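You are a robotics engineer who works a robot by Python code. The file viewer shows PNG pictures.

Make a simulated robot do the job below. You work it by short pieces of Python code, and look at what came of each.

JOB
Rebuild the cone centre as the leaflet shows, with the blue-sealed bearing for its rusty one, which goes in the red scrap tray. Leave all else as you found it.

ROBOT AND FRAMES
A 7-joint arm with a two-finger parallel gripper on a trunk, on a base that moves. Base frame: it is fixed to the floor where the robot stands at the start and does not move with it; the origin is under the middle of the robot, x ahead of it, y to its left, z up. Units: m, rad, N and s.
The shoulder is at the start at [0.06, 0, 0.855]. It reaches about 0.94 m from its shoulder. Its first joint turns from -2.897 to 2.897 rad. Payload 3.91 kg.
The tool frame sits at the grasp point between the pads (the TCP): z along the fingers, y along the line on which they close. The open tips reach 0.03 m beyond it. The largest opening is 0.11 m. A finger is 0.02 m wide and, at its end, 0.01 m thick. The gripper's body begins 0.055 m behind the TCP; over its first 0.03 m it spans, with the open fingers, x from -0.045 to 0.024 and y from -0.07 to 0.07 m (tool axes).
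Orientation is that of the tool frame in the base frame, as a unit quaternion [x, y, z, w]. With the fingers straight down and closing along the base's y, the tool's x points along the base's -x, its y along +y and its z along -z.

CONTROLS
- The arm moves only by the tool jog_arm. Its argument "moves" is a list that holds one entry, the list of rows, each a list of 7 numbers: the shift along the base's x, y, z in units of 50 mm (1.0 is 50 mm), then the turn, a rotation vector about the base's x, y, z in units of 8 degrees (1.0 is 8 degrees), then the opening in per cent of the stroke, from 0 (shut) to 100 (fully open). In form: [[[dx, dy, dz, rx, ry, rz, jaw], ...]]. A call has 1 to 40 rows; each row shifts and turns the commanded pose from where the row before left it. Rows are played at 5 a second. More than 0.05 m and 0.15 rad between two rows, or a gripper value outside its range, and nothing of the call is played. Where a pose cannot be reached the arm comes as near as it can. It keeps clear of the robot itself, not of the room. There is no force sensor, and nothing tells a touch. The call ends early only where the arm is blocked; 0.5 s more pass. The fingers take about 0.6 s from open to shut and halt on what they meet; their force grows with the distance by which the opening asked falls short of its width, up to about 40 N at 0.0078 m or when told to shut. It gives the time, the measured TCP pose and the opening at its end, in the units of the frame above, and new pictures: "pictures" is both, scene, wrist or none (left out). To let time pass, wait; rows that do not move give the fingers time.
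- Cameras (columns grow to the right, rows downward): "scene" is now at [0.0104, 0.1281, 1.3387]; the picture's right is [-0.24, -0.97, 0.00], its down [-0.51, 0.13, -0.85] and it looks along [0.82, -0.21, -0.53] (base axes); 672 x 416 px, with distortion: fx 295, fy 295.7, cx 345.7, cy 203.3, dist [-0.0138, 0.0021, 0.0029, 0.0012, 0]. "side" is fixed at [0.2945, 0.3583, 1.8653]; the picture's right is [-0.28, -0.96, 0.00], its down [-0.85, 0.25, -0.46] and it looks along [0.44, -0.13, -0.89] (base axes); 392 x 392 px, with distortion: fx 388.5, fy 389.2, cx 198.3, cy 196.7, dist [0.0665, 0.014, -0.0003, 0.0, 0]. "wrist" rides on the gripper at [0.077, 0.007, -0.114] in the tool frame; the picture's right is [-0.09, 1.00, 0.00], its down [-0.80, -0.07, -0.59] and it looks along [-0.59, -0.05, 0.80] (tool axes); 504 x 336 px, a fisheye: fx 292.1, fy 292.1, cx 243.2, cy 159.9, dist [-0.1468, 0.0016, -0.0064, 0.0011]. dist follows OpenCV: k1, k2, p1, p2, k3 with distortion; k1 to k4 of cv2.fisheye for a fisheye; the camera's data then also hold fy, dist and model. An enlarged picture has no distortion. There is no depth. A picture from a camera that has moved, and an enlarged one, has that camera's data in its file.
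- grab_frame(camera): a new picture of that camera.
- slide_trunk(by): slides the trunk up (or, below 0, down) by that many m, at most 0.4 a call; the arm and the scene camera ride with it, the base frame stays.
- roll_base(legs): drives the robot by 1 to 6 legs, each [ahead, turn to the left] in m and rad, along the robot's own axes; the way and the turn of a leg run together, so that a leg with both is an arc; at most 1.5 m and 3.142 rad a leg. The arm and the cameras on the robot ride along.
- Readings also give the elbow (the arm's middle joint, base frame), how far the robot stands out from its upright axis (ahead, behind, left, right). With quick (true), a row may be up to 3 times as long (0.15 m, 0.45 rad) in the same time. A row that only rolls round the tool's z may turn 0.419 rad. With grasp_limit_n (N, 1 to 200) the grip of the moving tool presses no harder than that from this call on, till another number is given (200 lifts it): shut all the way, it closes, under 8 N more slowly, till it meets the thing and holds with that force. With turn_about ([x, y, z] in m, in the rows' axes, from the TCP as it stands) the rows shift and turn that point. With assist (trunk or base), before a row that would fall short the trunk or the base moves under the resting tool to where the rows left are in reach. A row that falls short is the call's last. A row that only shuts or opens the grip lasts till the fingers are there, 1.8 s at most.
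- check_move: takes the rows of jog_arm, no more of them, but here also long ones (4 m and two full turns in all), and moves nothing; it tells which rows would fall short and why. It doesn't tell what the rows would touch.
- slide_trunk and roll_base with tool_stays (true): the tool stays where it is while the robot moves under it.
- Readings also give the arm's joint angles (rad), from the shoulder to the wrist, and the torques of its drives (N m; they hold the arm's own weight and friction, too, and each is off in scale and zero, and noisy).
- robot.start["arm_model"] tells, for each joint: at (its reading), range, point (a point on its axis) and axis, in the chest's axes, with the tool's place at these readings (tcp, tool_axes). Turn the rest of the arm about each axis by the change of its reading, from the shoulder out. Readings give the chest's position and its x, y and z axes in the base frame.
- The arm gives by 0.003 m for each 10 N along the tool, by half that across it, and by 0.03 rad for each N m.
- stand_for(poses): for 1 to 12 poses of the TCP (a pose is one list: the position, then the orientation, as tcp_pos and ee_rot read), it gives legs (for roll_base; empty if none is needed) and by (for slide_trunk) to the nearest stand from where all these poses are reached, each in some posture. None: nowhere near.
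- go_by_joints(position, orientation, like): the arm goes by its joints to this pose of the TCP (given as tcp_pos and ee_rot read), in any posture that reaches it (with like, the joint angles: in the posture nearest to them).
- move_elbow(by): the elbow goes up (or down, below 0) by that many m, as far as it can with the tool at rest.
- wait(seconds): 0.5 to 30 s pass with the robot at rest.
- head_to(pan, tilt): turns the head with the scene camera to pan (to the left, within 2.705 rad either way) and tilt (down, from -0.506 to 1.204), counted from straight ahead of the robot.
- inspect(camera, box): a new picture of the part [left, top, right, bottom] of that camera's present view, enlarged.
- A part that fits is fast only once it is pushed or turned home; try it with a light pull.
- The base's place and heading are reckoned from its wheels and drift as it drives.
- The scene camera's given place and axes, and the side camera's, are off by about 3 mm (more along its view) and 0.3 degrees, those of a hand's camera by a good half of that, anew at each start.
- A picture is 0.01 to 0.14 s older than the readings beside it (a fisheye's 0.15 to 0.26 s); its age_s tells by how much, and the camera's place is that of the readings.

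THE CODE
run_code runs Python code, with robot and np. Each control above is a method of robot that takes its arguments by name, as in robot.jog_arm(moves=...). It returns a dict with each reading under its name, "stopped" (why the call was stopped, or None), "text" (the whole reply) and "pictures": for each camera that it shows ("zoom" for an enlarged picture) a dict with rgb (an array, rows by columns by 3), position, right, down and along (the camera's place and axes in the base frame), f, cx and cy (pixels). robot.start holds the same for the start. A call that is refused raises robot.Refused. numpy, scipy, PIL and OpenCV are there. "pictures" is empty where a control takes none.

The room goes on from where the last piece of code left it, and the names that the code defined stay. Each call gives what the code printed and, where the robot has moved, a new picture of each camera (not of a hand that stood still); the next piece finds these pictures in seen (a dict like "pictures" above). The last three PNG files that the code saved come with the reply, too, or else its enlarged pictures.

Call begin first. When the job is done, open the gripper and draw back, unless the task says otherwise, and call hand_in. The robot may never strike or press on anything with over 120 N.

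Request:
begin()

```text
The code runs in /workdir/runs/start0.
clock: 0.0
tcp_pos: [0.3432, -0.2267, 1.0812]
ee_rot: [0.001, 1.0, 0.0, 0.0]
opening: 0.1101
joint angles: [0.571, -0.061, -0.098, 1.599, -0.005, 1.604, -0.667]
joint torques: [-0.29, -8.36, -0.43, -6.42, -0.01, -0.02, 0.01]
elbow: [0.0727, -0.0125, 1.239]
trunk travel left (down, up): [-0.3, 0.31]
robot x, y, heading: [-0.003, -0.0021, 0.002]
stands out: [0.398, 0.25, 0.258, 0.297]
chest position: [-0.0002, -0.0005, 0.8548]
chest axes: [[1.0, 0.0, 0.0], [0.0, 1.0, 0.0], [0.0, 0.0, 1.0]]
head pan, tilt: [-0.246, 0.555]
at 0 s; pictures: scene, wrist, side
```

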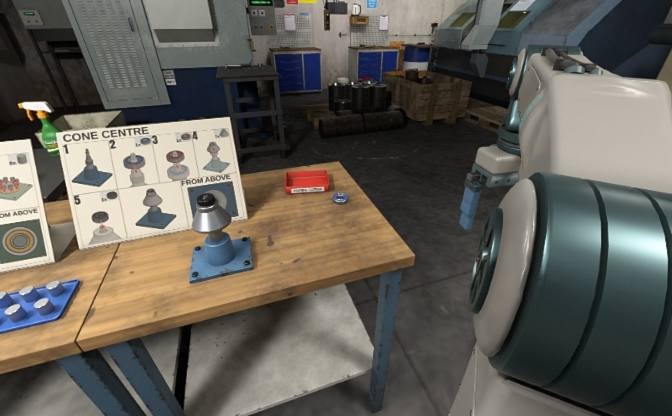

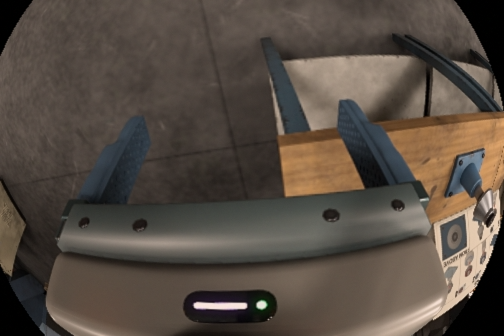

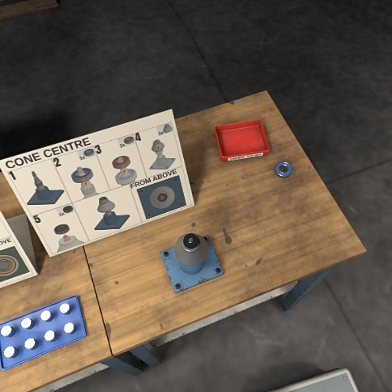

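```python
import time
from PIL import Image
print(robot.start.keys())
print(robot.start['arm_model'])
def sv(r,name,key='zoom'):
    Image.fromarray(r['pictures'][key]['rgb']).save(name)
r=robot.inspect(camera='scene',box=[50,110,260,250]); sv(r,'a.png'); print(r['text']); print({k:v for k,v in r['pictures']['zoom'].items() if k!='rgb'})
r=robot.inspect(camera='side',box=[0,100,200,260]); sv(r,'b.png')
r=robot.inspect(camera='scene',box=[170,180,280,290]); sv(r,'c.png')
```

```text
dict_keys(['stopped', 'text', 'clock', 'tcp_pos', 'ee_rot', 'opening', 'joint angles', 'joint torques', 'elbow', 'trunk travel left (down, up)', 'robot x, y, heading', 'stands out', 'chest position', 'chest axes', 'head pan, tilt', 'pictures', 'arm_model'])
{'at': [0.57002, -0.06091, -0.09756, 1.59855, -0.00593, 1.60378, -0.66759], 'range': [[-2.86234, 2.86234], [-1.46608, 2.05949], [-2.56563, 2.56563], [0.03491, 2.56563], [-2.86234, 2.86234], [-2.00713, 2.00713], [-3.00197, 3.00197]], 'point': [[0.06, 0.0, -0.1599], [0.06, 0.0, 0.0001], [0.0541, 0.0037, 0.1139], [0.0701, -0.0109, 0.3816], [0.1569, -0.0796, 0.4231], [0.3437, -0.2268, 0.4309], [0.3437, -0.2268, 0.3609]], 'axis': [[0.0, 0.0, -1.0], [0.5396, 0.8419, 0.0], [-0.0513, 0.0329, 0.9981], [0.6189, 0.7855, 0.006], [0.7849, -0.6187, 0.0329], [0.619, 0.7854, 0.0], [-0.0001, 0.0, -1.0]], 'slides': [False, False, False, False, False, False, False], 'tcp': [0.3437, -0.2268, 0.2259], 'tool_axes': [[-1.0, -0.0001, 0.0001], [-0.0001, 1.0, 0.0], [-0.0001, 0.0, -1.0]]}
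2.92 times; it has an f, cx and cy of its own
{'position': array([0.0104, 0.1281, 1.3387]), 'right': array([-0.2443, -0.9697,  0.    ]), 'down': array([-0.5117,  0.1289, -0.8494]), 'along': array([ 0.8237, -0.2075, -0.5277]), 'f': 862.5, 'cx': 902.1, 'cy': 279.9, 'age_s': 0.015}
at 0 s; pictures: a.png, b.png, c.png
```

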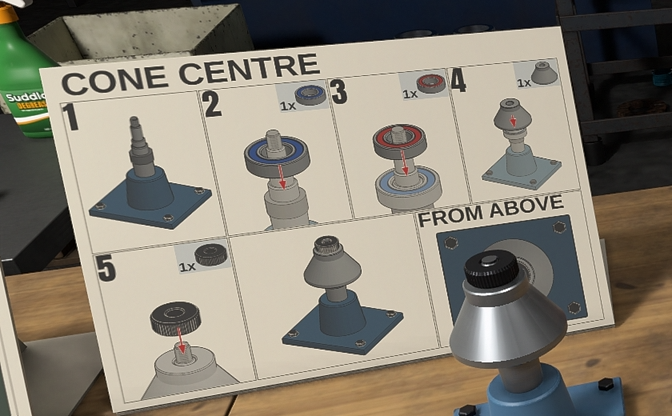

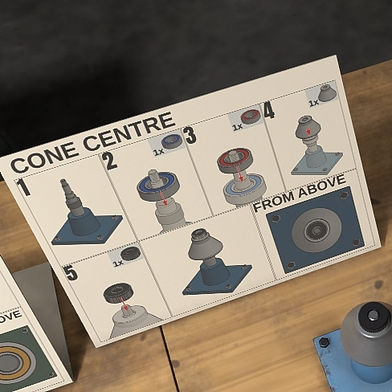

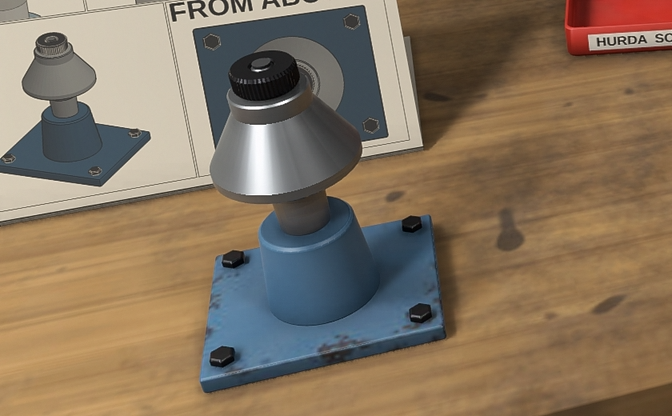

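```python
r=robot.inspect(camera='scene',box=[60,130,165,195]); sv(r,'a.png'); 
r=robot.inspect(camera='scene',box=[140,120,245,190]); sv(r,'b.png')
r=robot.inspect(camera='scene',box=[70,180,190,250]); sv(r,'c.png')
```

```text
at 0 s; pictures: a.png, b.png, c.png
```

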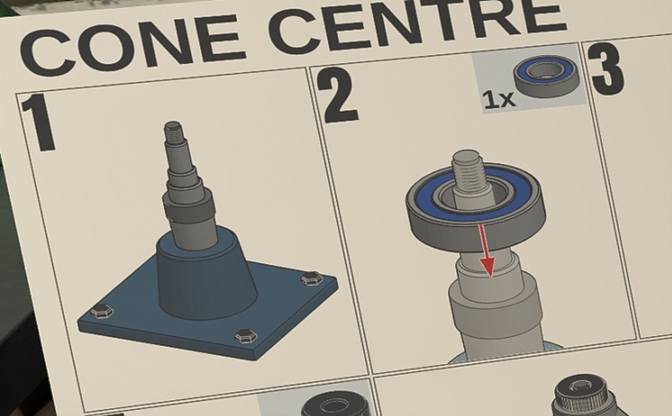

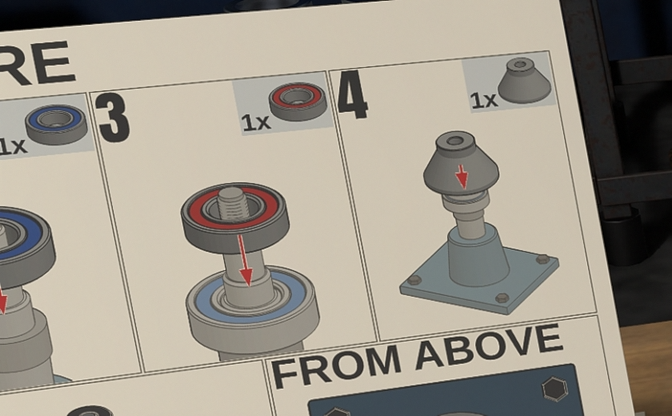

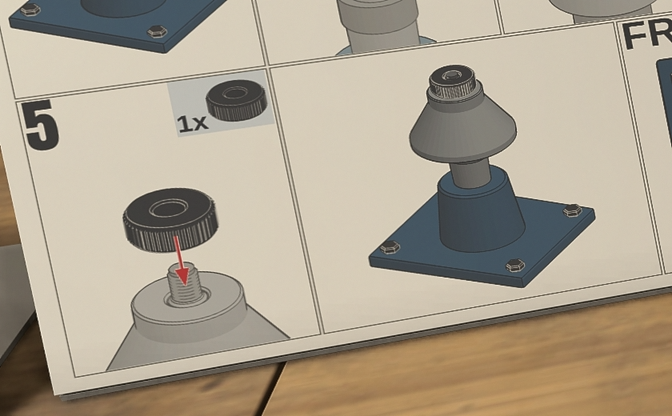

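```python
r=robot.inspect(camera='scene',box=[270,155,380,220]); sv(r,'a.png'); 
r=robot.inspect(camera='side',box=[205,105,305,205]); sv(r,'b.png')
r=robot.inspect(camera='side',box=[155,220,235,300]); sv(r,'c.png')
```

```text
at 0 s; pictures: a.png, b.png, c.png
```

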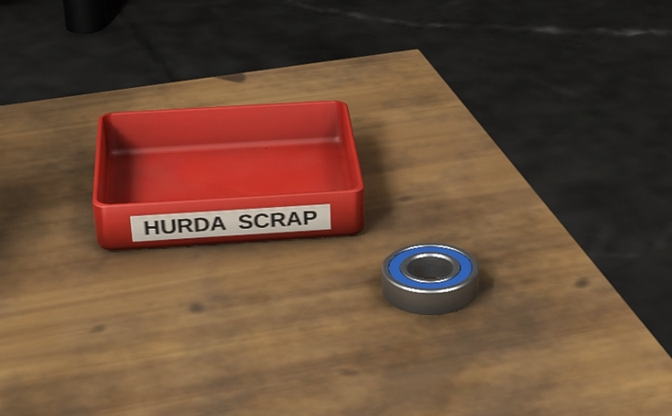

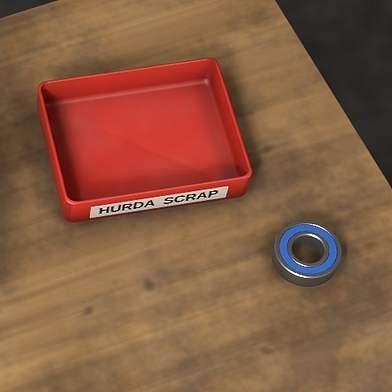

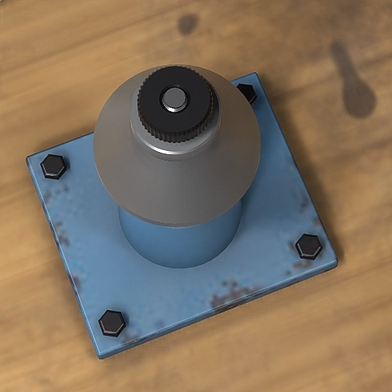

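```python
import cv2
from scipy.spatial.transform import Rotation as Rot
np.set_printoptions(precision=4,suppress=True,linewidth=150)
def ray(p,u,v):
    if 'dist' in p and p['dist'] is not None:
        K=np.array([[p['f'],0,p['cx']],[0,p.get('fy',p['f']),p['cy']],[0,0,1.]])
        pt=np.array([[[u,v]]],float)
        if 'fish' in str(p.get('model','')):
            x,y=cv2.fisheye.undistortPoints(pt,K,np.array(p['dist'],float))[0,0]
        else:
            x,y=cv2.undistortPoints(pt,K,np.array(p['dist'],float))[0,0]
    else:
        x=(u-p['cx'])/p['f']; y=(v-p['cy'])/p['f']
    d=x*np.array(p['right'])+y*np.array(p['down'])+np.array(p['along'])
    return np.array(p['position'],float),d/np.linalg.norm(d)
def tri(*rays):
    A=np.zeros((3,3));b=np.zeros(3)
    for o,d in rays:
        M=np.eye(3)-np.outer(d,d);A+=M;b+=M@o
    x=np.linalg.solve(A,b)
    return x,[float(np.linalg.norm(np.cross(x-o,d))) for o,d in rays]
def onz(p,u,v,z):
    o,d=ray(p,u,v); return o+d*(z-o[2])/d[2]
def proj(p,X):
    X=np.atleast_2d(X)-p['position']
    c=np.stack([X@p['right'],X@p['down'],X@p['along']],1)
    if p.get('dist') is not None:
        K=np.array([[p['f'],0,p['cx']],[0,p.get('fy',p['f']),p['cy']],[0,0,1.]])
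        if 'fish' in str(p.get('model','')):
            return cv2.fisheye.projectPoints(c[None],np.zeros(3),np.zeros(3),K,np.array(p['dist'],float))[0].reshape(-1,2)
        return cv2.projectPoints(c,np.zeros(3),np.zeros(3),K,np.array(p['dist'],float))[0].reshape(-1,2)
    return np.stack([p['cx']+p['f']*c[:,0]/c[:,2],p['cy']+p['f']*c[:,1]/c[:,2]],1)
def zoom(cam,box,name=None):
    r=robot.inspect(camera=cam,box=[int(b) for b in box]); p=r['pictures']['zoom']
    if name: Image.fromarray(p['rgb']).save(name)
    return p
for k,p in robot.start['pictures'].items(): print(k,{a:b for a,b in p.items() if a!='rgb'})
s1=zoom('scene',[170,180,280,290]); d1=zoom('side',[155,220,235,300])
s2=zoom('scene',[270,155,380,220]); d2=zoom('side',[205,105,305,205])
for n,a,b in [('top',(261,62),(175,98)),('bFL',(222,354),(112,321)),('bFR',(420,311),(309,245)),('bBL',(232,257),(52,165)),('bBR',(411,222),(246,91)),('plateFL',(201,380),(99,353))]:
    print(n,tri(ray(s1,*a),ray(d1,*b)))
for n,a,b in [('brg',(430,267),(309,249)),('trayFL',(96,203),(65,205)),('trayFR',(362,189),(251,174)),('trayBR',(346,101),(216,60)),('trayBL',(101,114),(39,84)),('spot',(193,309),(150,285)),('spot2',(98,329),(86,310))]:
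    print(n,tri(ray(s2,*a),ray(d2,*b)))
```

```text
scene {'position': array([0.0104, 0.1281, 1.3387]), 'right': array([-0.2443, -0.9697,  0.    ]), 'down': array([-0.5117,  0.1289, -0.8494]), 'along': array([ 0.8237, -0.2075, -0.5277]), 'f': 295.0, 'cx': 345.7, 'cy': 203.3, 'fy': 295.7, 'dist': array([-0.0138,  0.0021,  0.0029,  0.0012,  0.    ]), 'model': 'radial', 'age_s': 0.015}
wrist {'position': array([ 0.2663, -0.2189,  1.1942]), 'right': array([ 0.0899,  0.9959, -0.0005]), 'down': array([ 0.8009, -0.072 ,  0.5943]), 'along': array([ 0.5919, -0.0539, -0.8042]), 'f': 292.1, 'cx': 243.2, 'cy': 159.9, 'fy': 292.1, 'dist': array([-0.1468,  0.0016, -0.0064,  0.0011]), 'model': 'fisheye', 'age_s': 0.181}
side {'position': array([0.2945, 0.3583, 1.8653]), 'right': array([-0.2815, -0.9596,  0.    ]), 'down': array([-0.854 ,  0.2505, -0.456 ]), 'along': array([ 0.4376, -0.1284, -0.89  ]), 'f': 388.5, 'cx': 198.3, 'cy': 196.7, 'fy': 389.2, 'dist': array([ 0.0665,  0.014 , -0.0003,  0.    ,  0.    ]), 'model': 'radial', 'age_s': 0.024}
top (array([0.6066, 0.2857, 1.0222]), [0.0010205064794713075, 0.0010205064794712474])
bFL (array([0.5549, 0.3382, 0.8593]), [0.0013094645109758116, 0.0013094645109759545])
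bFR (array([0.5649, 0.2256, 0.8589]), [0.0017774619162225975, 0.0017774619162225617])
bBL (array([0.6482, 0.3477, 0.8587]), [0.0013903624139630659, 0.0013903624139632077])
bBR (array([0.6594, 0.2337, 0.858 ]), [0.0029293231670296867, 0.002929323167029716])
plateFL (array([0.5419, 0.349 , 0.8536]), [0.0011445935408622996, 0.0011445935408622263])
brg (array([ 0.8095, -0.0586,  0.8544]), [0.003548034119868402, 0.0035480341198686084])
trayFL (array([0.8913, 0.1107, 0.8708]), [0.0009127083028508354, 0.0009127083028508771])
trayFR (array([ 0.879 , -0.0359,  0.8678]), [0.003069165331310532, 0.003069165331310547])
trayBR (array([ 0.9904, -0.0484,  0.8687]), [0.0029357435203413245, 0.0029357435203412573])
trayBL (array([1.007 , 0.0972, 0.8695]), [0.003124971188773816, 0.0031249711887737313])
spot (array([0.8201, 0.0662, 0.8411]), [0.004120506548820078, 0.004120506548820135])
spot2 (array([0.8148, 0.1178, 0.8389]), [0.002104586352404416, 0.002104586352404383])
at 0 s; pictures: 012_zoom.png, 013_zoom.png, 014_zoom.png
```

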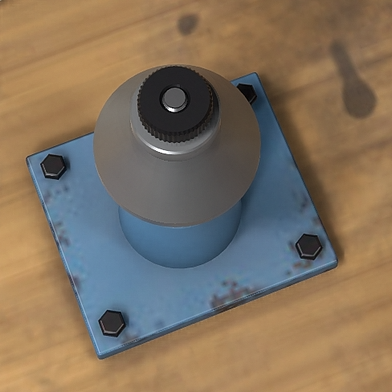

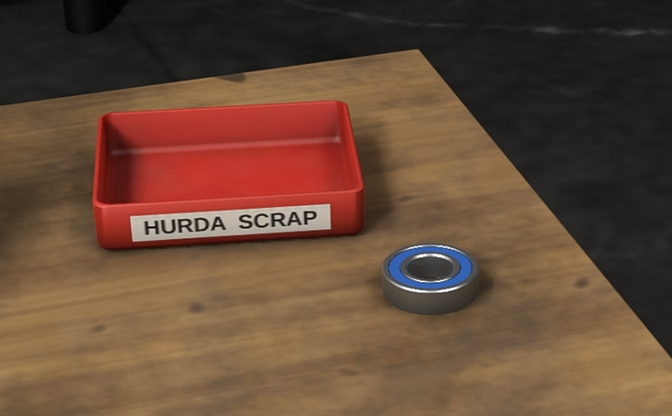

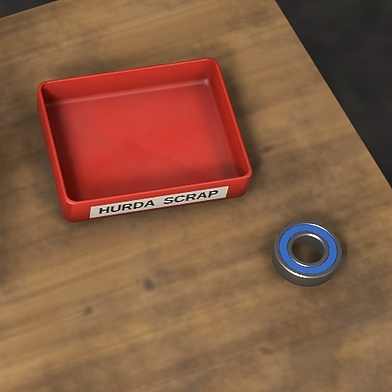

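```python
S=robot.start['pictures']['scene']; D=robot.start['pictures']['side']
for n,a,b in [('tFR',(414,257),(366,250)),('tBR',(338,161),(266,90)),('tFL',(76,343),(112,353)),('leafTR',(229,117),(173,110)),('leafBR',(247,218),(193,206)),('leafBL',(80,249),(49,256)),('leafTL',(56,132),(0,153))]:
    print(n,tri(ray(S,*a),ray(D,*b)))
dn=[0,1,0,0]
for P in [[.607,.286,1.02],[.607,.286,1.12],[.81,-.06,.86],[.94,.03,.88]]:
    r=robot.stand_for(poses=[P+dn]); print(P,r['text'])
r=robot.stand_for(poses=[P+dn for P in [[.607,.286,1.02],[.607,.286,1.12],[.81,-.06,.86],[.94,.03,.88]]]); print(r['text'])
r=robot.head_to(pan=0.2,tilt=1.1); print(r['text'])
```

```text
tFR (array([ 0.5142, -0.1821,  0.8315]), [0.005462692095330784, 0.005462692095330762])
tBR (array([ 1.1257, -0.1231,  0.8391]), [0.003950156155098591, 0.0039501561550985735])
tFL (array([0.4483, 0.5339, 0.8348]), [0.0017538494551761535, 0.0017538494551761496])
leafTR (array([0.9149, 0.244 , 1.1054]), [0.003034592607959524, 0.003034592607959542])
leafBR (array([0.7703, 0.235 , 0.847 ]), [0.0002658567341744937, 0.0002658567341744609])
leafBL (array([0.7368, 0.6504, 0.8449]), [0.0006215240431504971, 0.0006215240431503747])
leafTL (array([0.8974, 0.6593, 1.1057]), [0.008973089845328514, 0.008973089845328448])
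[0.607, 0.286, 1.02] legs: [[0.0, 0.785], [0.1061, 0.0], [0.0, -0.785]]
by: 0.1
[0.607, 0.286, 1.12] legs: [[0.0, 0.785], [0.1061, 0.0], [0.0, -0.785]]
by: 0.2
[0.81, -0.06, 0.86] legs: [[0.225, 0.0]]
by: 0.0
[0.94, 0.03, 0.88] legs: [[0.0, -0.644], [0.75, 0.0], [0.0, 0.644]]
by: 0.1
legs: [[0.225, 0.0]]
by: 0.1
clock: 1.4
tcp_pos: [0.3432, -0.2267, 1.0812]
ee_rot: [0.001, 1.0, 0.0, 0.0]
opening: 0.1101
joint angles: [0.571, -0.061, -0.098, 1.599, -0.005, 1.604, -0.668]
joint torques: [-0.02, -8.5, 0.01, -6.05, 0.03, -0.02, -0.02]
elbow: [0.0727, -0.0125, 1.239]
trunk travel left (down, up): [-0.3, 0.31]
robot x, y, heading: [-0.003, -0.0021, 0.002]
stands out: [0.398, 0.25, 0.258, 0.297]
chest position: [-0.0002, -0.0005, 0.8548]
chest axes: [[1.0, 0.0, 0.0], [0.0, 1.0, 0.0], [0.0, 0.0, 1.0]]
head pan, tilt: [0.201, 1.1]
at 1 s; pictures: scene, wrist, side
```

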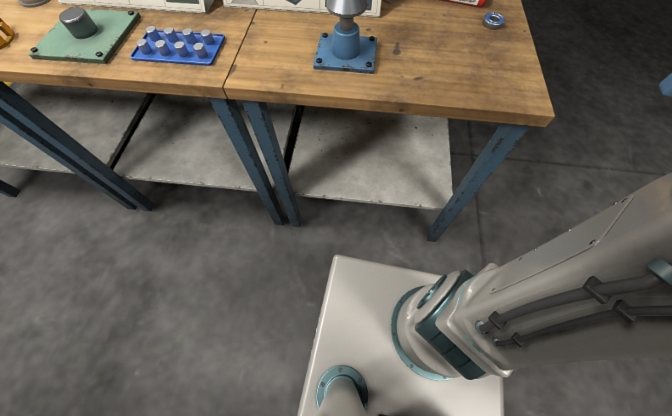

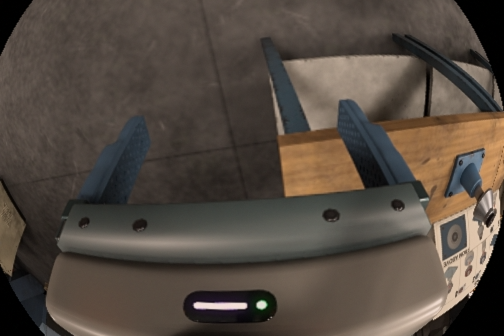

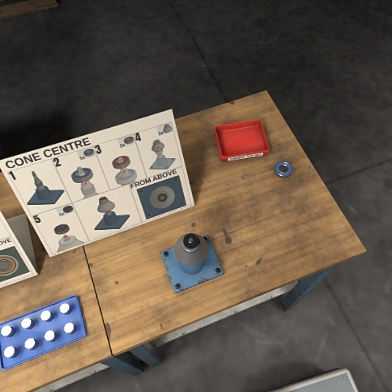

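```python
p=seen['scene']
print(onz(p,433,238,0),onz(p,292,224,0),onz(p,280,224,0))
r=robot.slide_trunk(by=0.1); 
r=robot.roll_base(legs=[[0.21,0.0]]); print(r['text'])
r=robot.head_to(pan=0.15,tilt=0.8)
```

```text
[ 0.5376 -0.1393  0.    ] [0.4739 0.5234 0.    ] [0.4625 0.5796 0.    ]
clock: 5.0
tcp_pos: [0.5498, -0.225, 1.1804]
ee_rot: [0.0, 1.0, 0.0, 0.0]
opening: 0.1101
joint angles: [0.569, -0.061, -0.098, 1.599, -0.005, 1.604, -0.667]
joint torques: [-0.58, -8.41, -0.43, -6.32, -0.05, 0.01, 0.01]
elbow: [0.274, -0.0077, 1.3362]
trunk travel left (down, up): [-0.4, 0.21]
robot x, y, heading: [0.207, 0.0011, 0.001]
stands out: [0.399, 0.25, 0.258, 0.297]
chest position: [0.2058, 0.0022, 0.9559]
chest axes: [[1.0, 0.0009, -0.0005], [-0.0009, 1.0, 0.0], [0.0005, 0.0, 1.0]]
head pan, tilt: [0.201, 1.1]
at 6 s; pictures: scene, wrist, side
```

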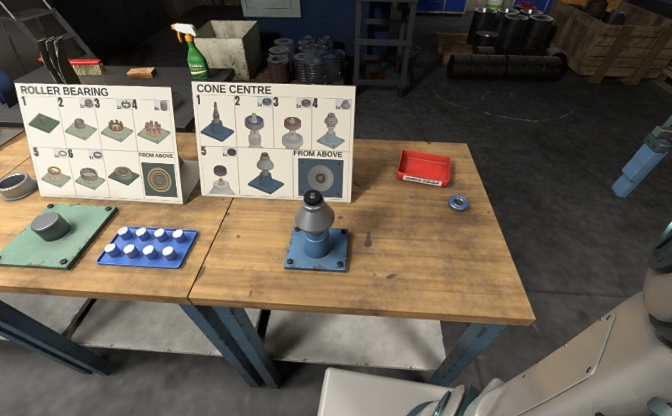

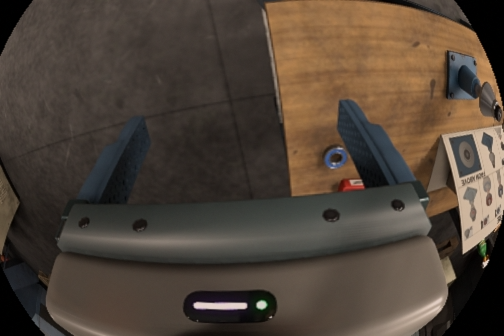

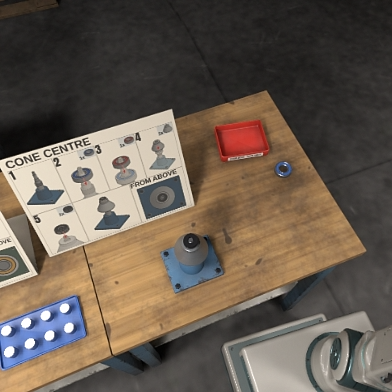

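```python
R0=Rot.from_quat([0,1,0,0])
st={'jaw':100.}
def upd(r):
    st['r']=r; st['p']=np.array(r['tcp_pos'],float); st['R']=Rot.from_quat(r['ee_rot']); st['q']=np.array(r['joint angles']); st['o']=r['opening']
    return r
def Ry(yaw): return Rot.from_euler('z',yaw,degrees=True)*R0
def yawof(R):
    y=R.apply([0,1,0]); return np.degrees(np.arctan2(-y[0],y[1]))
def show():
    r=st['r']; print('p',st['p'],'yaw %.2f'%yawof(st['R']),'z-axis',st['R'].apply([0,0,1]),'open',st['o'],'q',st['q'],'tq',r['joint torques'],'stopped',r['stopped'],'t',r['clock'])
def rows_for(dp,rv,jaw,step=0.03,astep=0.12,n=None):
    if n is None: n=max(1,int(np.ceil(max(np.linalg.norm(dp)/step,np.linalg.norm(rv)/astep))))
    return [list(map(float,np.r_[dp/n/0.05,np.degrees(rv)/n/8,jaw])) for _ in range(n)]
def jog(rows,**kw):
    for i in range(0,len(rows),40):
        r=upd(robot.jog_arm(moves=[rows[i:i+40]],**kw))
        if r['stopped']: print('STOPPED',r['stopped']); break
    return r
upd(robot.wait(seconds=0.5)); show()
cmd={'p':st['p'].copy(),'R':st['R']}
def plan(p=None,R=None,jaw=None,step=0.03,astep=0.12):
    p=cmd['p'] if p is None else np.array(p,float); R=cmd['R'] if R is None else R
    return rows_for(p-cmd['p'],(R*cmd['R'].inv()).as_rotvec(),st['jaw'] if jaw is None else jaw,step,astep),p,R
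def go(p=None,R=None,jaw=None,step=0.03,astep=0.12,**kw):
    rows,p,R=plan(p,R,jaw,step,astep)
    if jaw is not None: st['jaw']=jaw
    r=jog(rows,**kw); cmd['p']=p.copy(); cmd['R']=R
    return r
rows,_,_=plan([0.607,0.286,1.12],Ry(0))
print(robot.check_move(moves=[rows])['text'])
```

```text
p [ 0.5494 -0.225   1.1806] yaw -0.11 z-axis [ 0.  0. -1.] open 0.1101 q [ 0.569 -0.061 -0.098  1.599 -0.005  1.604 -0.667] tq [-0.56, -8.45, -0.24, -6.4, 0.02, 0.0, 0.01] stopped None t 6.7
every row is in reach
at 7 s; pictures: scene, wrist, side
```

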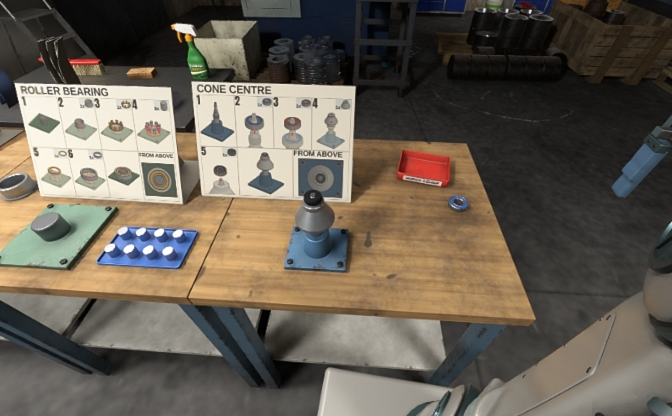

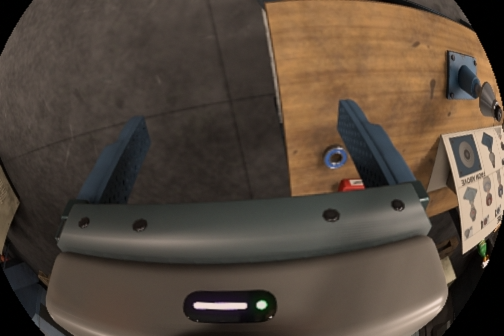

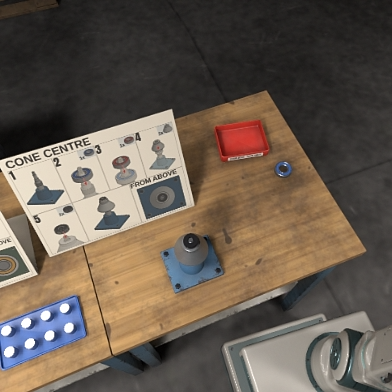

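```python
go([0.607,0.286,1.12],Ry(0)); show()
go([0.607,0.286,1.08]); show()
```

```text
p [0.6072 0.287  1.1207] yaw -0.11 z-axis [-0.    -0.002 -1.   ] open 0.1101 q [-0.08   0.188  0.73   1.532 -0.127  1.471  0.815] tq [-0.19, -11.11, 1.36, -5.87, 0.1, -0.11, -0.04] stopped None t 10.7
p [0.6088 0.2862 1.0809] yaw -0.11 z-axis [ 0.  0. -1.] open 0.1101 q [-0.028  0.201  0.777  1.639 -0.143  1.361  0.826] tq [-0.53, -10.91, 1.21, -6.36, 0.02, -0.05, -0.01] stopped None t 11.4
at 11 s; pictures: scene, wrist, side
```

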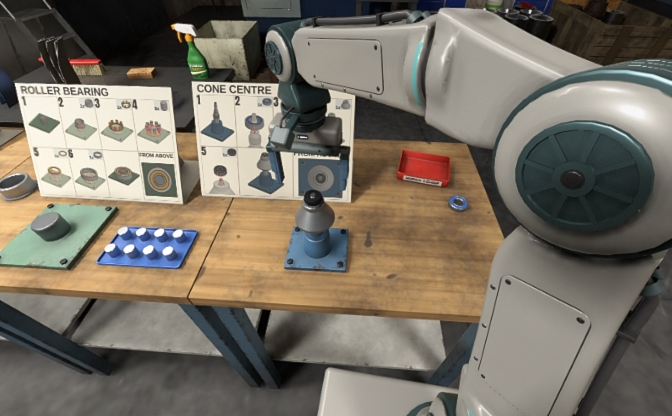

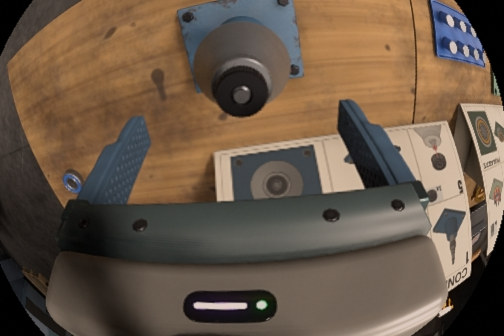

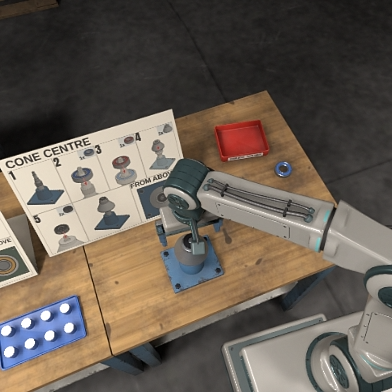

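```python
def wzoom(X,half=40,name=None,cam='wrist'):
    p=robot.grab_frame(camera=cam)['pictures'][cam]
    u,v=proj(p,np.array(X))[0]
    H,W=p['rgb'].shape[:2]
    a=W/H
    l=int(np.clip(u-half*a,0,W-2*half*a)); t=int(np.clip(v-half,0,H-2*half))
    z=zoom(cam,[l,t,int(l+2*half*a),int(t+2*half)],name); z['tcp']=st['p'].copy(); z['R']=st['R']
    return z
def tile(ps,name,cols=2):
    ims=[p['rgb'] if isinstance(p,dict) else p for p in ps]
    h=max(i.shape[0] for i in ims); w=max(i.shape[1] for i in ims)
    n=len(ims); rws=(n+cols-1)//cols
    o=np.zeros((h*rws,w*cols,3),np.uint8)
    for k,i in enumerate(ims): o[(k//cols)*h:(k//cols)*h+i.shape[0],(k%cols)*w:(k%cols)*w+i.shape[1]]=i
    Image.fromarray(o).save(name)
upd(robot.wait(seconds=0.5)); show()
V=[]
for yaw in [0,-90,90,180]:
    if yaw==90: go(R=Ry(0),astep=0.3)
    go(R=Ry(yaw),astep=0.3); upd(robot.wait(seconds=0.5)); show()
    V.append(wzoom([0.607,0.286,1.018],half=36))
tile(V,'a.png')
```

```text
p [0.6091 0.2861 1.0811] yaw -0.11 z-axis [ 0.  0. -1.] open 0.1101 q [-0.03   0.201  0.777  1.639 -0.143  1.361  0.826] tq [-0.24, -11.02, 1.1, -6.29, 0.07, -0.06, 0.01] stopped None t 11.9
p [0.609  0.2861 1.0811] yaw -0.11 z-axis [ 0.  0. -1.] open 0.1101 q [-0.03   0.201  0.777  1.639 -0.143  1.361  0.826] tq [-0.37, -11.35, 1.28, -6.1, 0.03, -0.04, 0.0] stopped None t 12.7
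p [0.6077 0.2875 1.0792] yaw -89.68 z-axis [-0.0028 -0.     -1.    ] open 0.1101 q [-0.215  0.178  0.552  1.639 -0.093  1.354  2.347] tq [-0.34, -11.64, 0.95, -5.96, -0.01, -0.08, -0.08] stopped None t 14.8
p [0.607  0.2869 1.0803] yaw 90.16 z-axis [ 0.0014  0.0014 -1.    ] open 0.1101 q [ 0.147  0.25   1.016  1.642 -0.215  1.368 -0.675] tq [-0.46, -10.55, 2.24, -6.03, 0.05, -0.04, 0.04] stopped None t 18.6
p [0.609  0.2863 1.08  ] yaw -179.77 z-axis [-0.002 -0.    -1.   ] open 0.1101 q [ 0.342  0.433  1.393  1.637 -0.429  1.436 -2.051] tq [-0.53, -10.76, 4.39, -5.83, 0.02, -0.04, 0.07] stopped None t 20.7
at 21 s; pictures: scene, wrist, side, a.png
```

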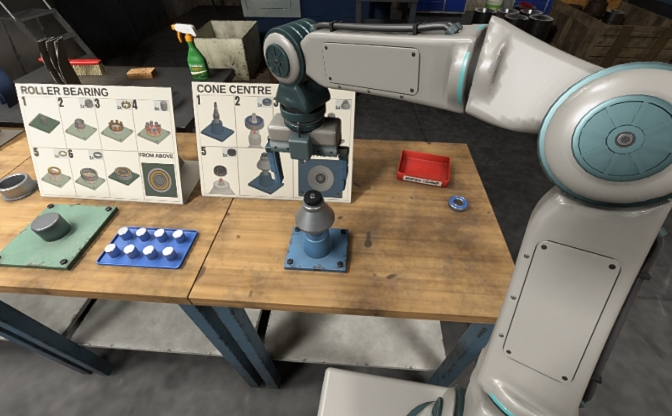

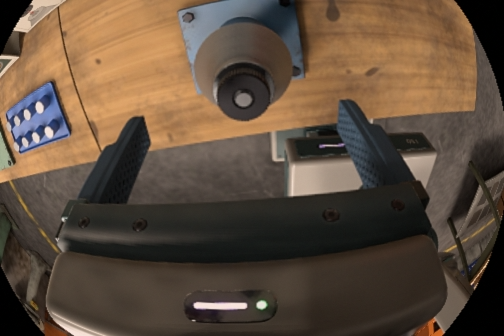

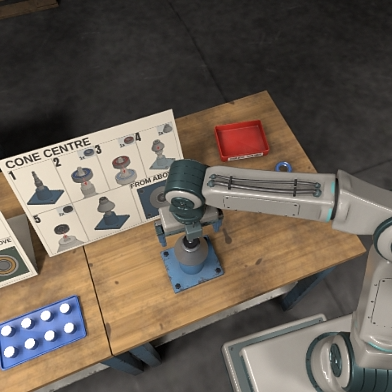

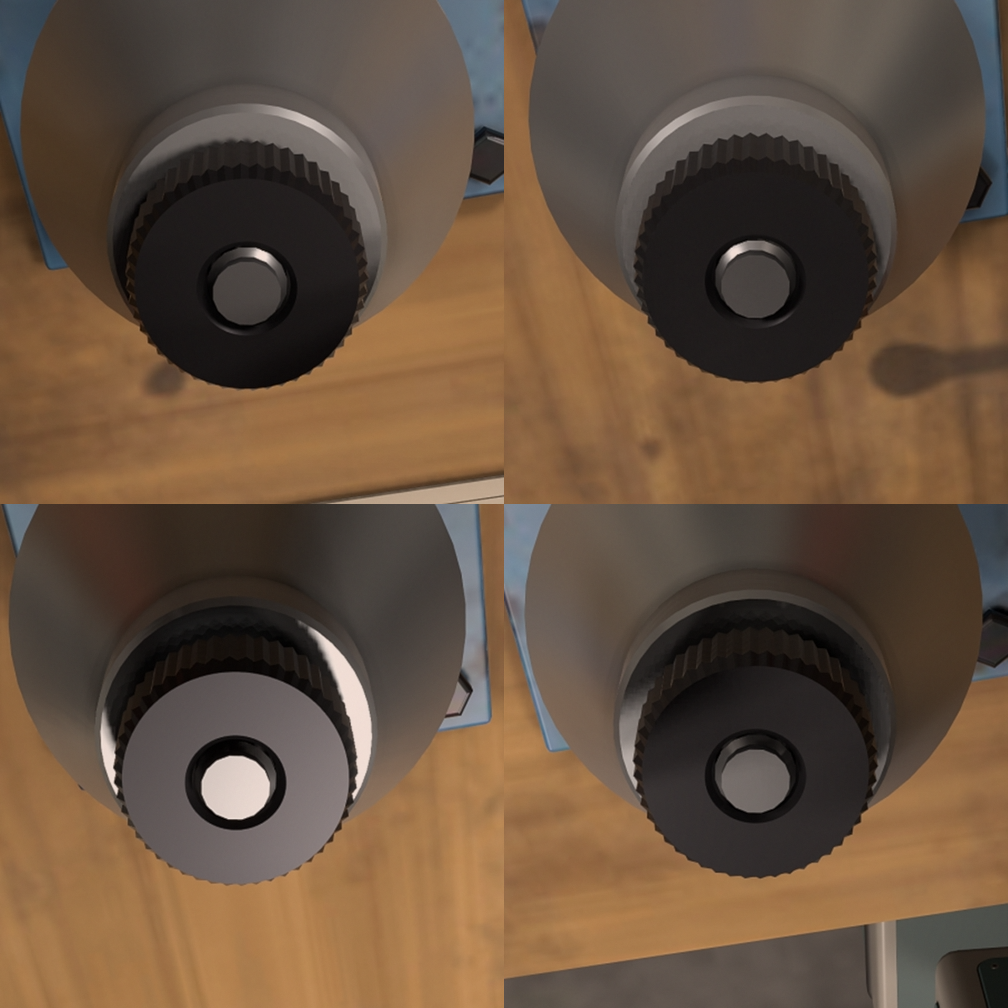

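```python
print([v['rgb'].shape for v in V],[ (v['f'],v['cx'],v['cy']) for v in V])
pts=[(249,291),(755-504,284),(236,788-504),(756-504,781-504)]
X,e=tri(*[ray(v,*p) for v,p in zip(V,pts)]); print(X,e)
for v,p in zip(V,pts): print(onz(v,*p,X[2]), v['position'], v['tcp'])
pts=[(250,286),(756-504,279),(236,782-504),(755-504,776-504)]
X2,e=tri(*[ray(v,*p) for v,p in zip(V,pts)]); print(X2,e)
v=V[2]
print('nut top dia',np.linalg.norm(onz(v,123,780-504,X2[2])-onz(v,349,780-504,X2[2])))
print('nut out dia',np.linalg.norm(onz(v,115,765-504,X2[2]-.002)-onz(v,357,765-504,X2[2]-.002)))
print('tip dia',np.linalg.norm(onz(v,201,788-504,X[2])-onz(v,271,788-504,X[2])))
print('cone neck',np.linalg.norm(onz(v,95,735-504,X2[2]-.013)-onz(v,378,735-504,X2[2]-.013)))
z=wzoom([0.607,0.286,0.98],half=35,name='b.png',cam='scene')
```

```text
[(504, 504, 3), (504, 504, 3), (504, 504, 3), (504, 504, 3)] [(1254.3, 252.8, 563.4), (1260.9, 257.5, 545.7), (1255.9, 247.8, 558.8), (1262.6, 247.8, 541.0)]
[0.6079 0.2858 1.0247] [0.0005250754041239027, 0.0012294835963464327, 0.0013135756296495465, 0.0005172942664569184]
[0.6078 0.2853 1.0247] [0.5319 0.2926 1.1943] [0.609  0.2861 1.0811]
[0.6067 0.2859 1.0247] [0.6147 0.3635 1.1938] [0.6077 0.2875 1.0792]
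[0.6092 0.2858 1.0247] [0.601  0.2104 1.1929] [0.607  0.2869 1.0803]
[0.6079 0.2864 1.0247] [0.6855 0.2806 1.1931] [0.609  0.2863 1.08  ]
[0.6079 0.2859 1.0229] [0.00042774624215990124, 0.0011363766612905054, 0.0012989946124168296, 0.0006213739345945443]
nut top dia 0.03263636276944053
nut out dia 0.035091441035495885
tip dia 0.010042262609600755
cone neck 0.04301287599279133
at 21 s; pictures: b.png
```

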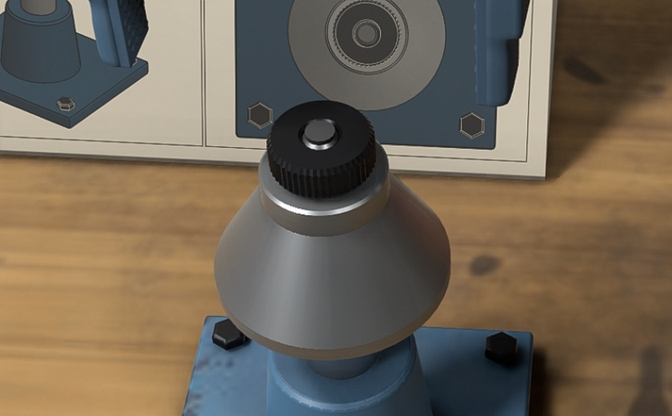

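```python
AX=np.array([0.6079,0.2859])
def circ(c,r,n=60):
    a=np.linspace(0,2*np.pi,n); return np.array(c)+np.stack([r*np.cos(a),r*np.sin(a),0*a],1)
def draw(p,curves,name=None,sc=1):
    im=cv2.resize(p['rgb'],None,fx=sc,fy=sc,interpolation=cv2.INTER_CUBIC).copy()
    cols=[(0,255,0),(255,255,0),(255,0,255),(0,255,255),(255,0,0)]
    for k,c in enumerate(curves):
        uv=(proj(p,c)+0.5)*sc-0.5
        cv2.polylines(im,[np.round(uv*16).astype(np.int32)],False,cols[k%5],1,cv2.LINE_AA,4)
    if name: Image.fromarray(im).save(name)
    return im
def tips():
    out=[]
    for s in (1,-1):
        h=st['o']/2
        c=np.array([[-.01,s*h,.03],[.01,s*h,.03],[.01,s*(h+.01),.03],[-.01,s*(h+.01),.03],[-.01,s*h,.03]])
        out.append(st['p']+st['R'].apply(c))
    return out
go(R=Ry(90),astep=0.3); go(R=Ry(20),astep=0.3); go([*AX,1.055],jaw=55); upd(robot.wait(seconds=0.5)); show()
zs=wzoom([*AX,1.01],half=35,cam='scene')
draw(zs,tips()+[circ([*AX,1.0229],.0163),circ([*AX,1.0109],.0175)],'a.png',2)
zw=wzoom([*AX,1.02],half=70)
draw(zw,tips()+[circ([*AX,1.0229],.0163),circ([*AX,1.0109],.0175)],'b.png',2)
```

```text
p [0.6085 0.2863 1.0561] yaw 20.15 z-axis [ 0.0023 -0.0016 -1.    ] open 0.0607 q [-0.007  0.223  0.81   1.695 -0.169  1.295  0.499] tq [-0.49, -10.68, 1.62, -6.05, 0.01, -0.04, 0.0] stopped None t 24.9
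at 25 s; pictures: scene, wrist, side, a.png, b.png
```

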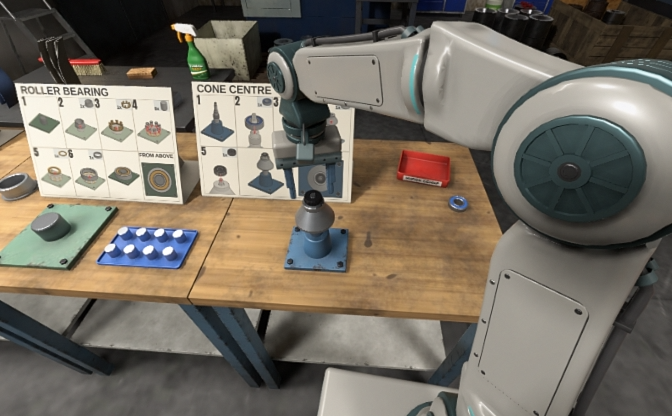

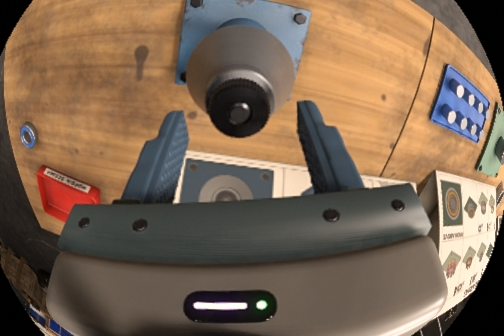

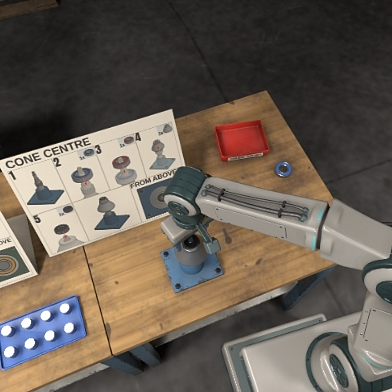

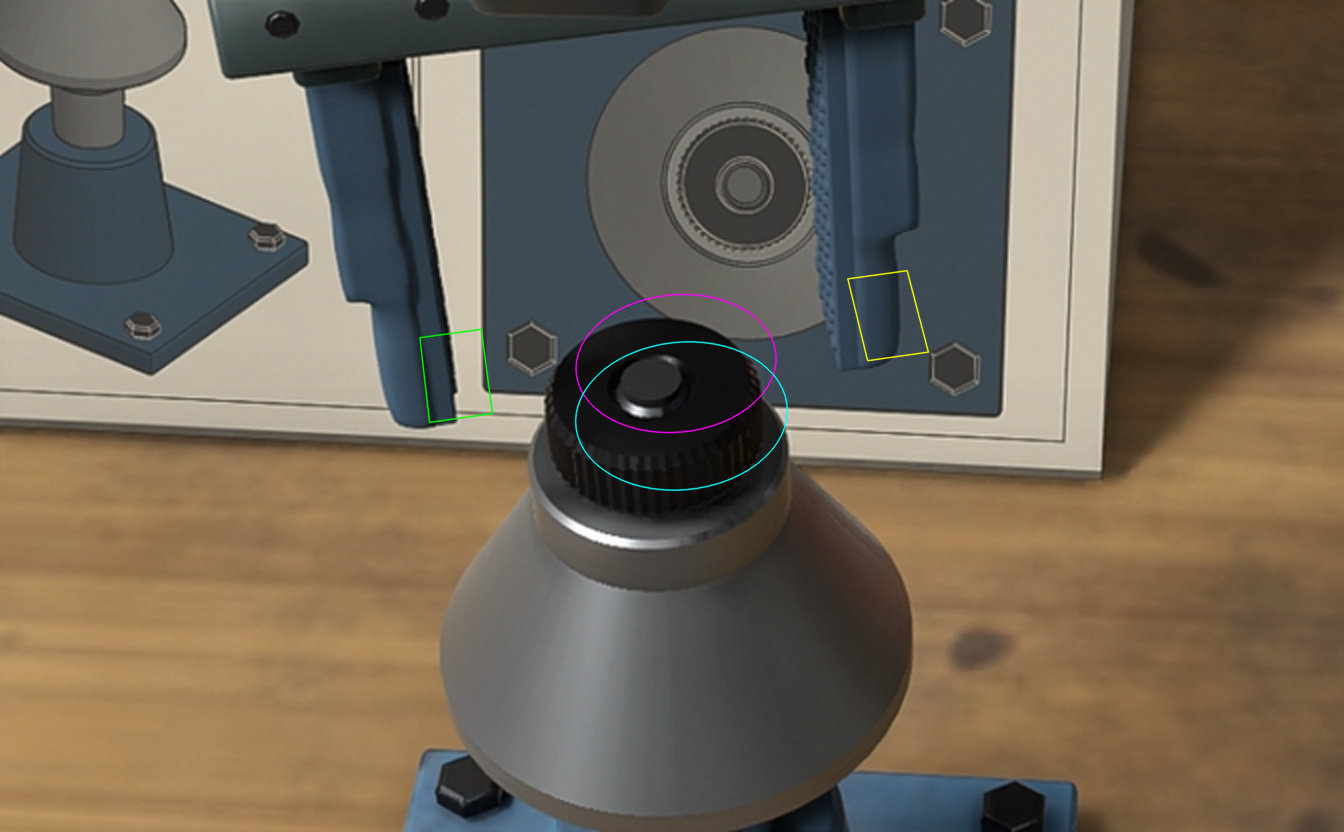

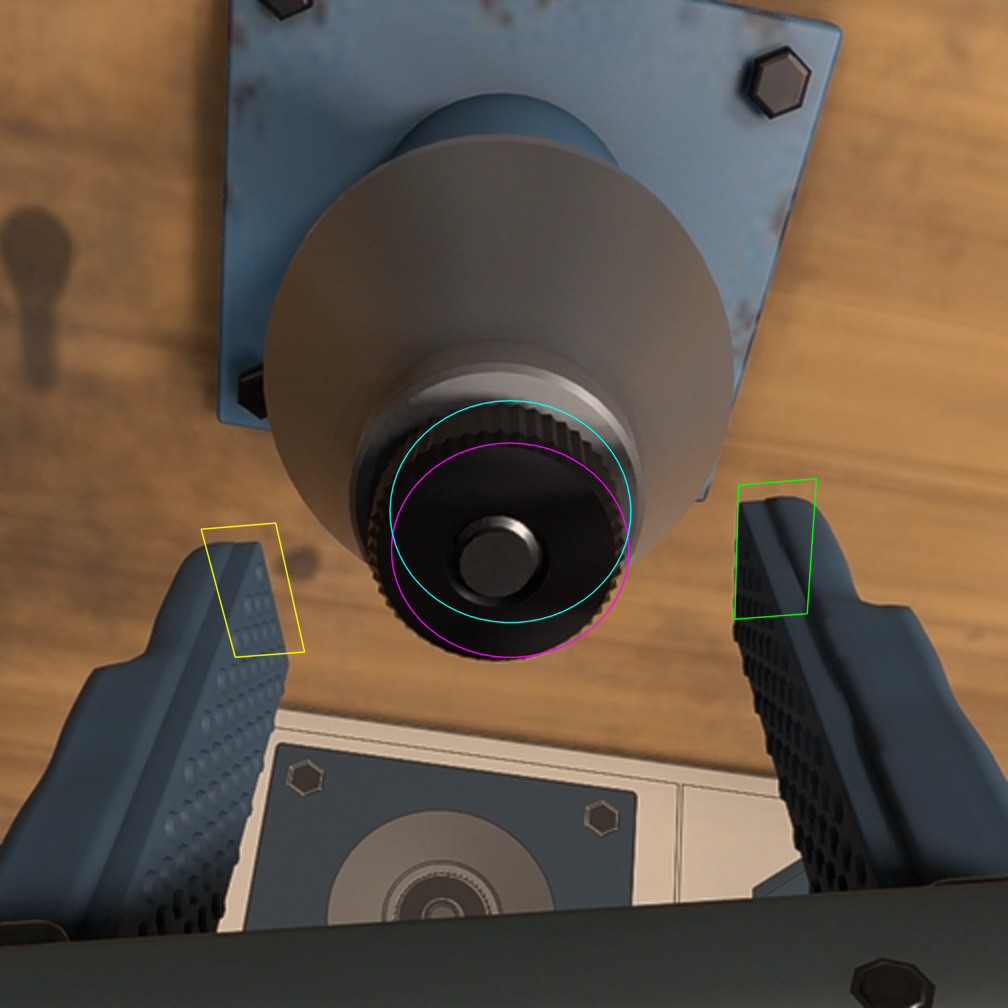

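```python
go([*AX,1.068]); go(jaw=0); upd(robot.wait(seconds=0.5)); show()
go([*AX,1.058]); show()
for z in np.arange(1.057,1.0455,-0.001):
    go([*AX,z]); lag=st['p'][2]-z
    print('%.4f'%z,st['p'],'lag %.1f'%(lag*1e3),st['r']['joint torques'])
    if lag>0.003: break
go([*AX,1.065]); show()
```

```text
p [0.608  0.287  1.0687] yaw 20.15 z-axis [ 0.0023 -0.0016 -1.    ] open 0.0 q [-0.009  0.215  0.81   1.667 -0.162  1.328  0.494] tq [-0.2, -11.04, 1.43, -5.92, 0.0, -0.09, 0.01] stopped None t 26.8
p [0.6091 0.2866 1.0583] yaw 20.15 z-axis [ 0.0003 -0.002  -1.    ] open 0.0 q [-0.009  0.218  0.806  1.691 -0.164  1.302  0.496] tq [-0.32, -11.89, 1.48, -5.88, 0.0, -0.1, -0.03] stopped None t 27.4
1.0570 [0.6084 0.2863 1.0573] lag 0.3 [-0.31, -10.98, 1.59, -6.02, 0.01, -0.07, -0.01]
1.0560 [0.6084 0.2861 1.0571] lag 1.1 [-0.46, -10.96, 1.39, -5.99, -0.01, -0.06, -0.01]
1.0550 [0.6088 0.2874 1.0546] lag -0.4 [0.22, -11.11, 1.15, -6.04, 0.09, -0.12, 0.02]
1.0540 [0.6079 0.2868 1.0536] lag -0.4 [-0.58, -10.65, 1.7, -6.38, -0.09, -0.04, 0.03]
1.0530 [0.6079 0.2871 1.0535] lag 0.5 [-0.87, -10.85, 1.55, -6.2, -0.07, -0.09, -0.01]
1.0520 [0.6091 0.2875 1.0517] lag -0.3 [-0.74, -10.59, 1.01, -5.79, -0.01, 0.0, 0.02]
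1.0510 [0.6091 0.2875 1.0517] lag 0.7 [-0.75, -9.72, 1.83, -5.32, 0.04, -0.11, 0.02]
1.0500 [0.6091 0.2875 1.0517] lag 1.7 [-0.56, -8.33, 1.38, -3.66, 0.02, -0.19, 0.02]
1.0490 [0.6091 0.2875 1.0517] lag 2.7 [-0.41, -8.28, 1.48, -4.05, 0.07, -0.04, 0.02]
1.0480 [0.6091 0.2875 1.0517] lag 3.7 [-0.65, -7.34, 0.7, -3.03, 0.08, -0.1, 0.07]
p [0.6087 0.2865 1.0657] yaw 20.15 z-axis [ 0.0023 -0.0016 -1.    ] open 0.0 q [-0.014  0.215  0.803  1.676 -0.161  1.319  0.494] tq [0.08, -11.49, 1.53, -6.31, 0.12, -0.01, -0.06] stopped None t 32.8
at 33 s; pictures: scene, wrist, side
```

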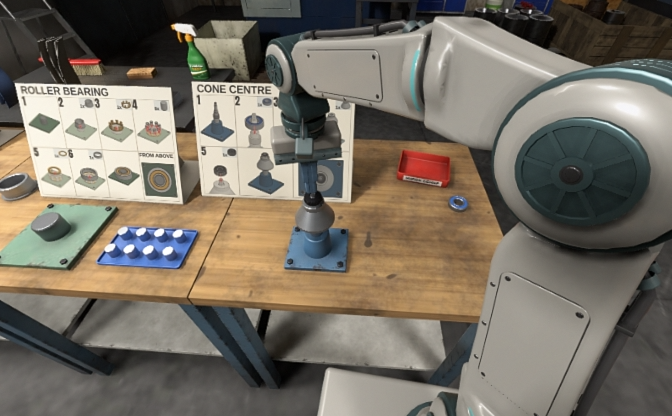

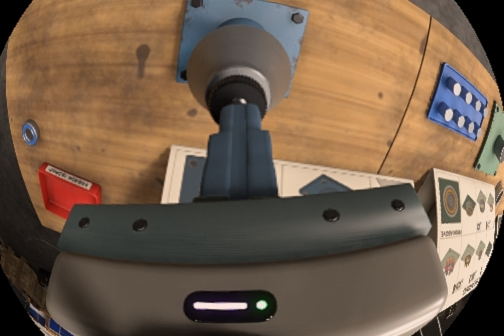

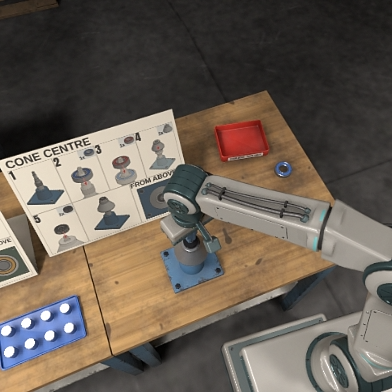

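```python
go(jaw=55); go(R=Ry(-90),astep=0.3); go([*AX,1.040],step=0.01); upd(robot.wait(seconds=0.5)); show()
z0=wzoom([*AX,1.02],half=50)
go(jaw=0); upd(robot.wait(seconds=0.5)); show()
z1=wzoom([*AX,1.02],half=50)
for y in (-80,-70,-50,-25,0):
    go(R=Ry(y),astep=0.1); show()
z2=wzoom([*AX,1.02],half=50)
zs=wzoom([*AX,1.01],half=35,cam='scene',name='b.png')
tile([z0,z1,z2],'a.png',3)
```

```text
p [0.6089 0.2857 1.0394] yaw -89.84 z-axis [ 0.0014 -0.0042 -1.    ] open 0.0603 q [-0.248  0.192  0.513  1.73  -0.103  1.246  2.353] tq [-0.21, -12.48, 0.81, -6.06, -0.02, -0.07, 0.01] stopped None t 37.1
p [0.6084 0.2857 1.0394] yaw -89.84 z-axis [ 0.     -0.0028 -1.    ] open 0.0349 q [-0.25   0.194  0.515  1.73  -0.101  1.248  2.354] tq [-0.31, -12.04, 0.74, -6.25, 0.06, -0.14, 0.0] stopped None t 38.7
p [0.6083 0.2857 1.0394] yaw -80.18 z-axis [ 0.0002 -0.0028 -1.    ] open 0.0349 q [-0.236  0.195  0.531  1.73  -0.106  1.248  2.19 ] tq [-0.12, -11.39, 1.77, -5.72, -0.15, -0.45, -0.26] stopped None t 39.5
p [0.6082 0.2857 1.0395] yaw -70.05 z-axis [ 0.001  -0.0056 -1.    ] open 0.0349 q [-0.173  0.202  0.606  1.73  -0.124  1.25   2.032] tq [-0.05, -10.31, 1.2, -6.32, -0.21, -0.5, -0.13] stopped None t 40.2
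p [0.608  0.2856 1.0396] yaw -49.54 z-axis [ 0.0028 -0.0035 -1.    ] open 0.0349 q [-0.14   0.204  0.644  1.731 -0.133  1.25   1.682] tq [-0.44, -10.41, 1.65, -5.73, 0.04, -0.21, -0.06] stopped None t 41.3
p [0.6071 0.2843 1.0417] yaw -24.82 z-axis [ 0.0035 -0.0028 -1.    ] open 0.0349 q [-0.101  0.209  0.691  1.731 -0.143  1.25   1.26 ] tq [0.26, -9.88, 1.27, -6.1, -0.09, -0.48, -0.07] stopped None t 42.6
p [0.607  0.284  1.0418] yaw 0.11 z-axis [ 0.002  0.    -1.   ] open 0.0349 q [-0.058  0.216  0.744  1.733 -0.157  1.25   0.836] tq [-0.62, -9.08, 2.11, -4.92, 0.25, -0.47, -0.03] stopped None t 43.9
at 44 s; pictures: scene, wrist, side, b.png, a.png
```

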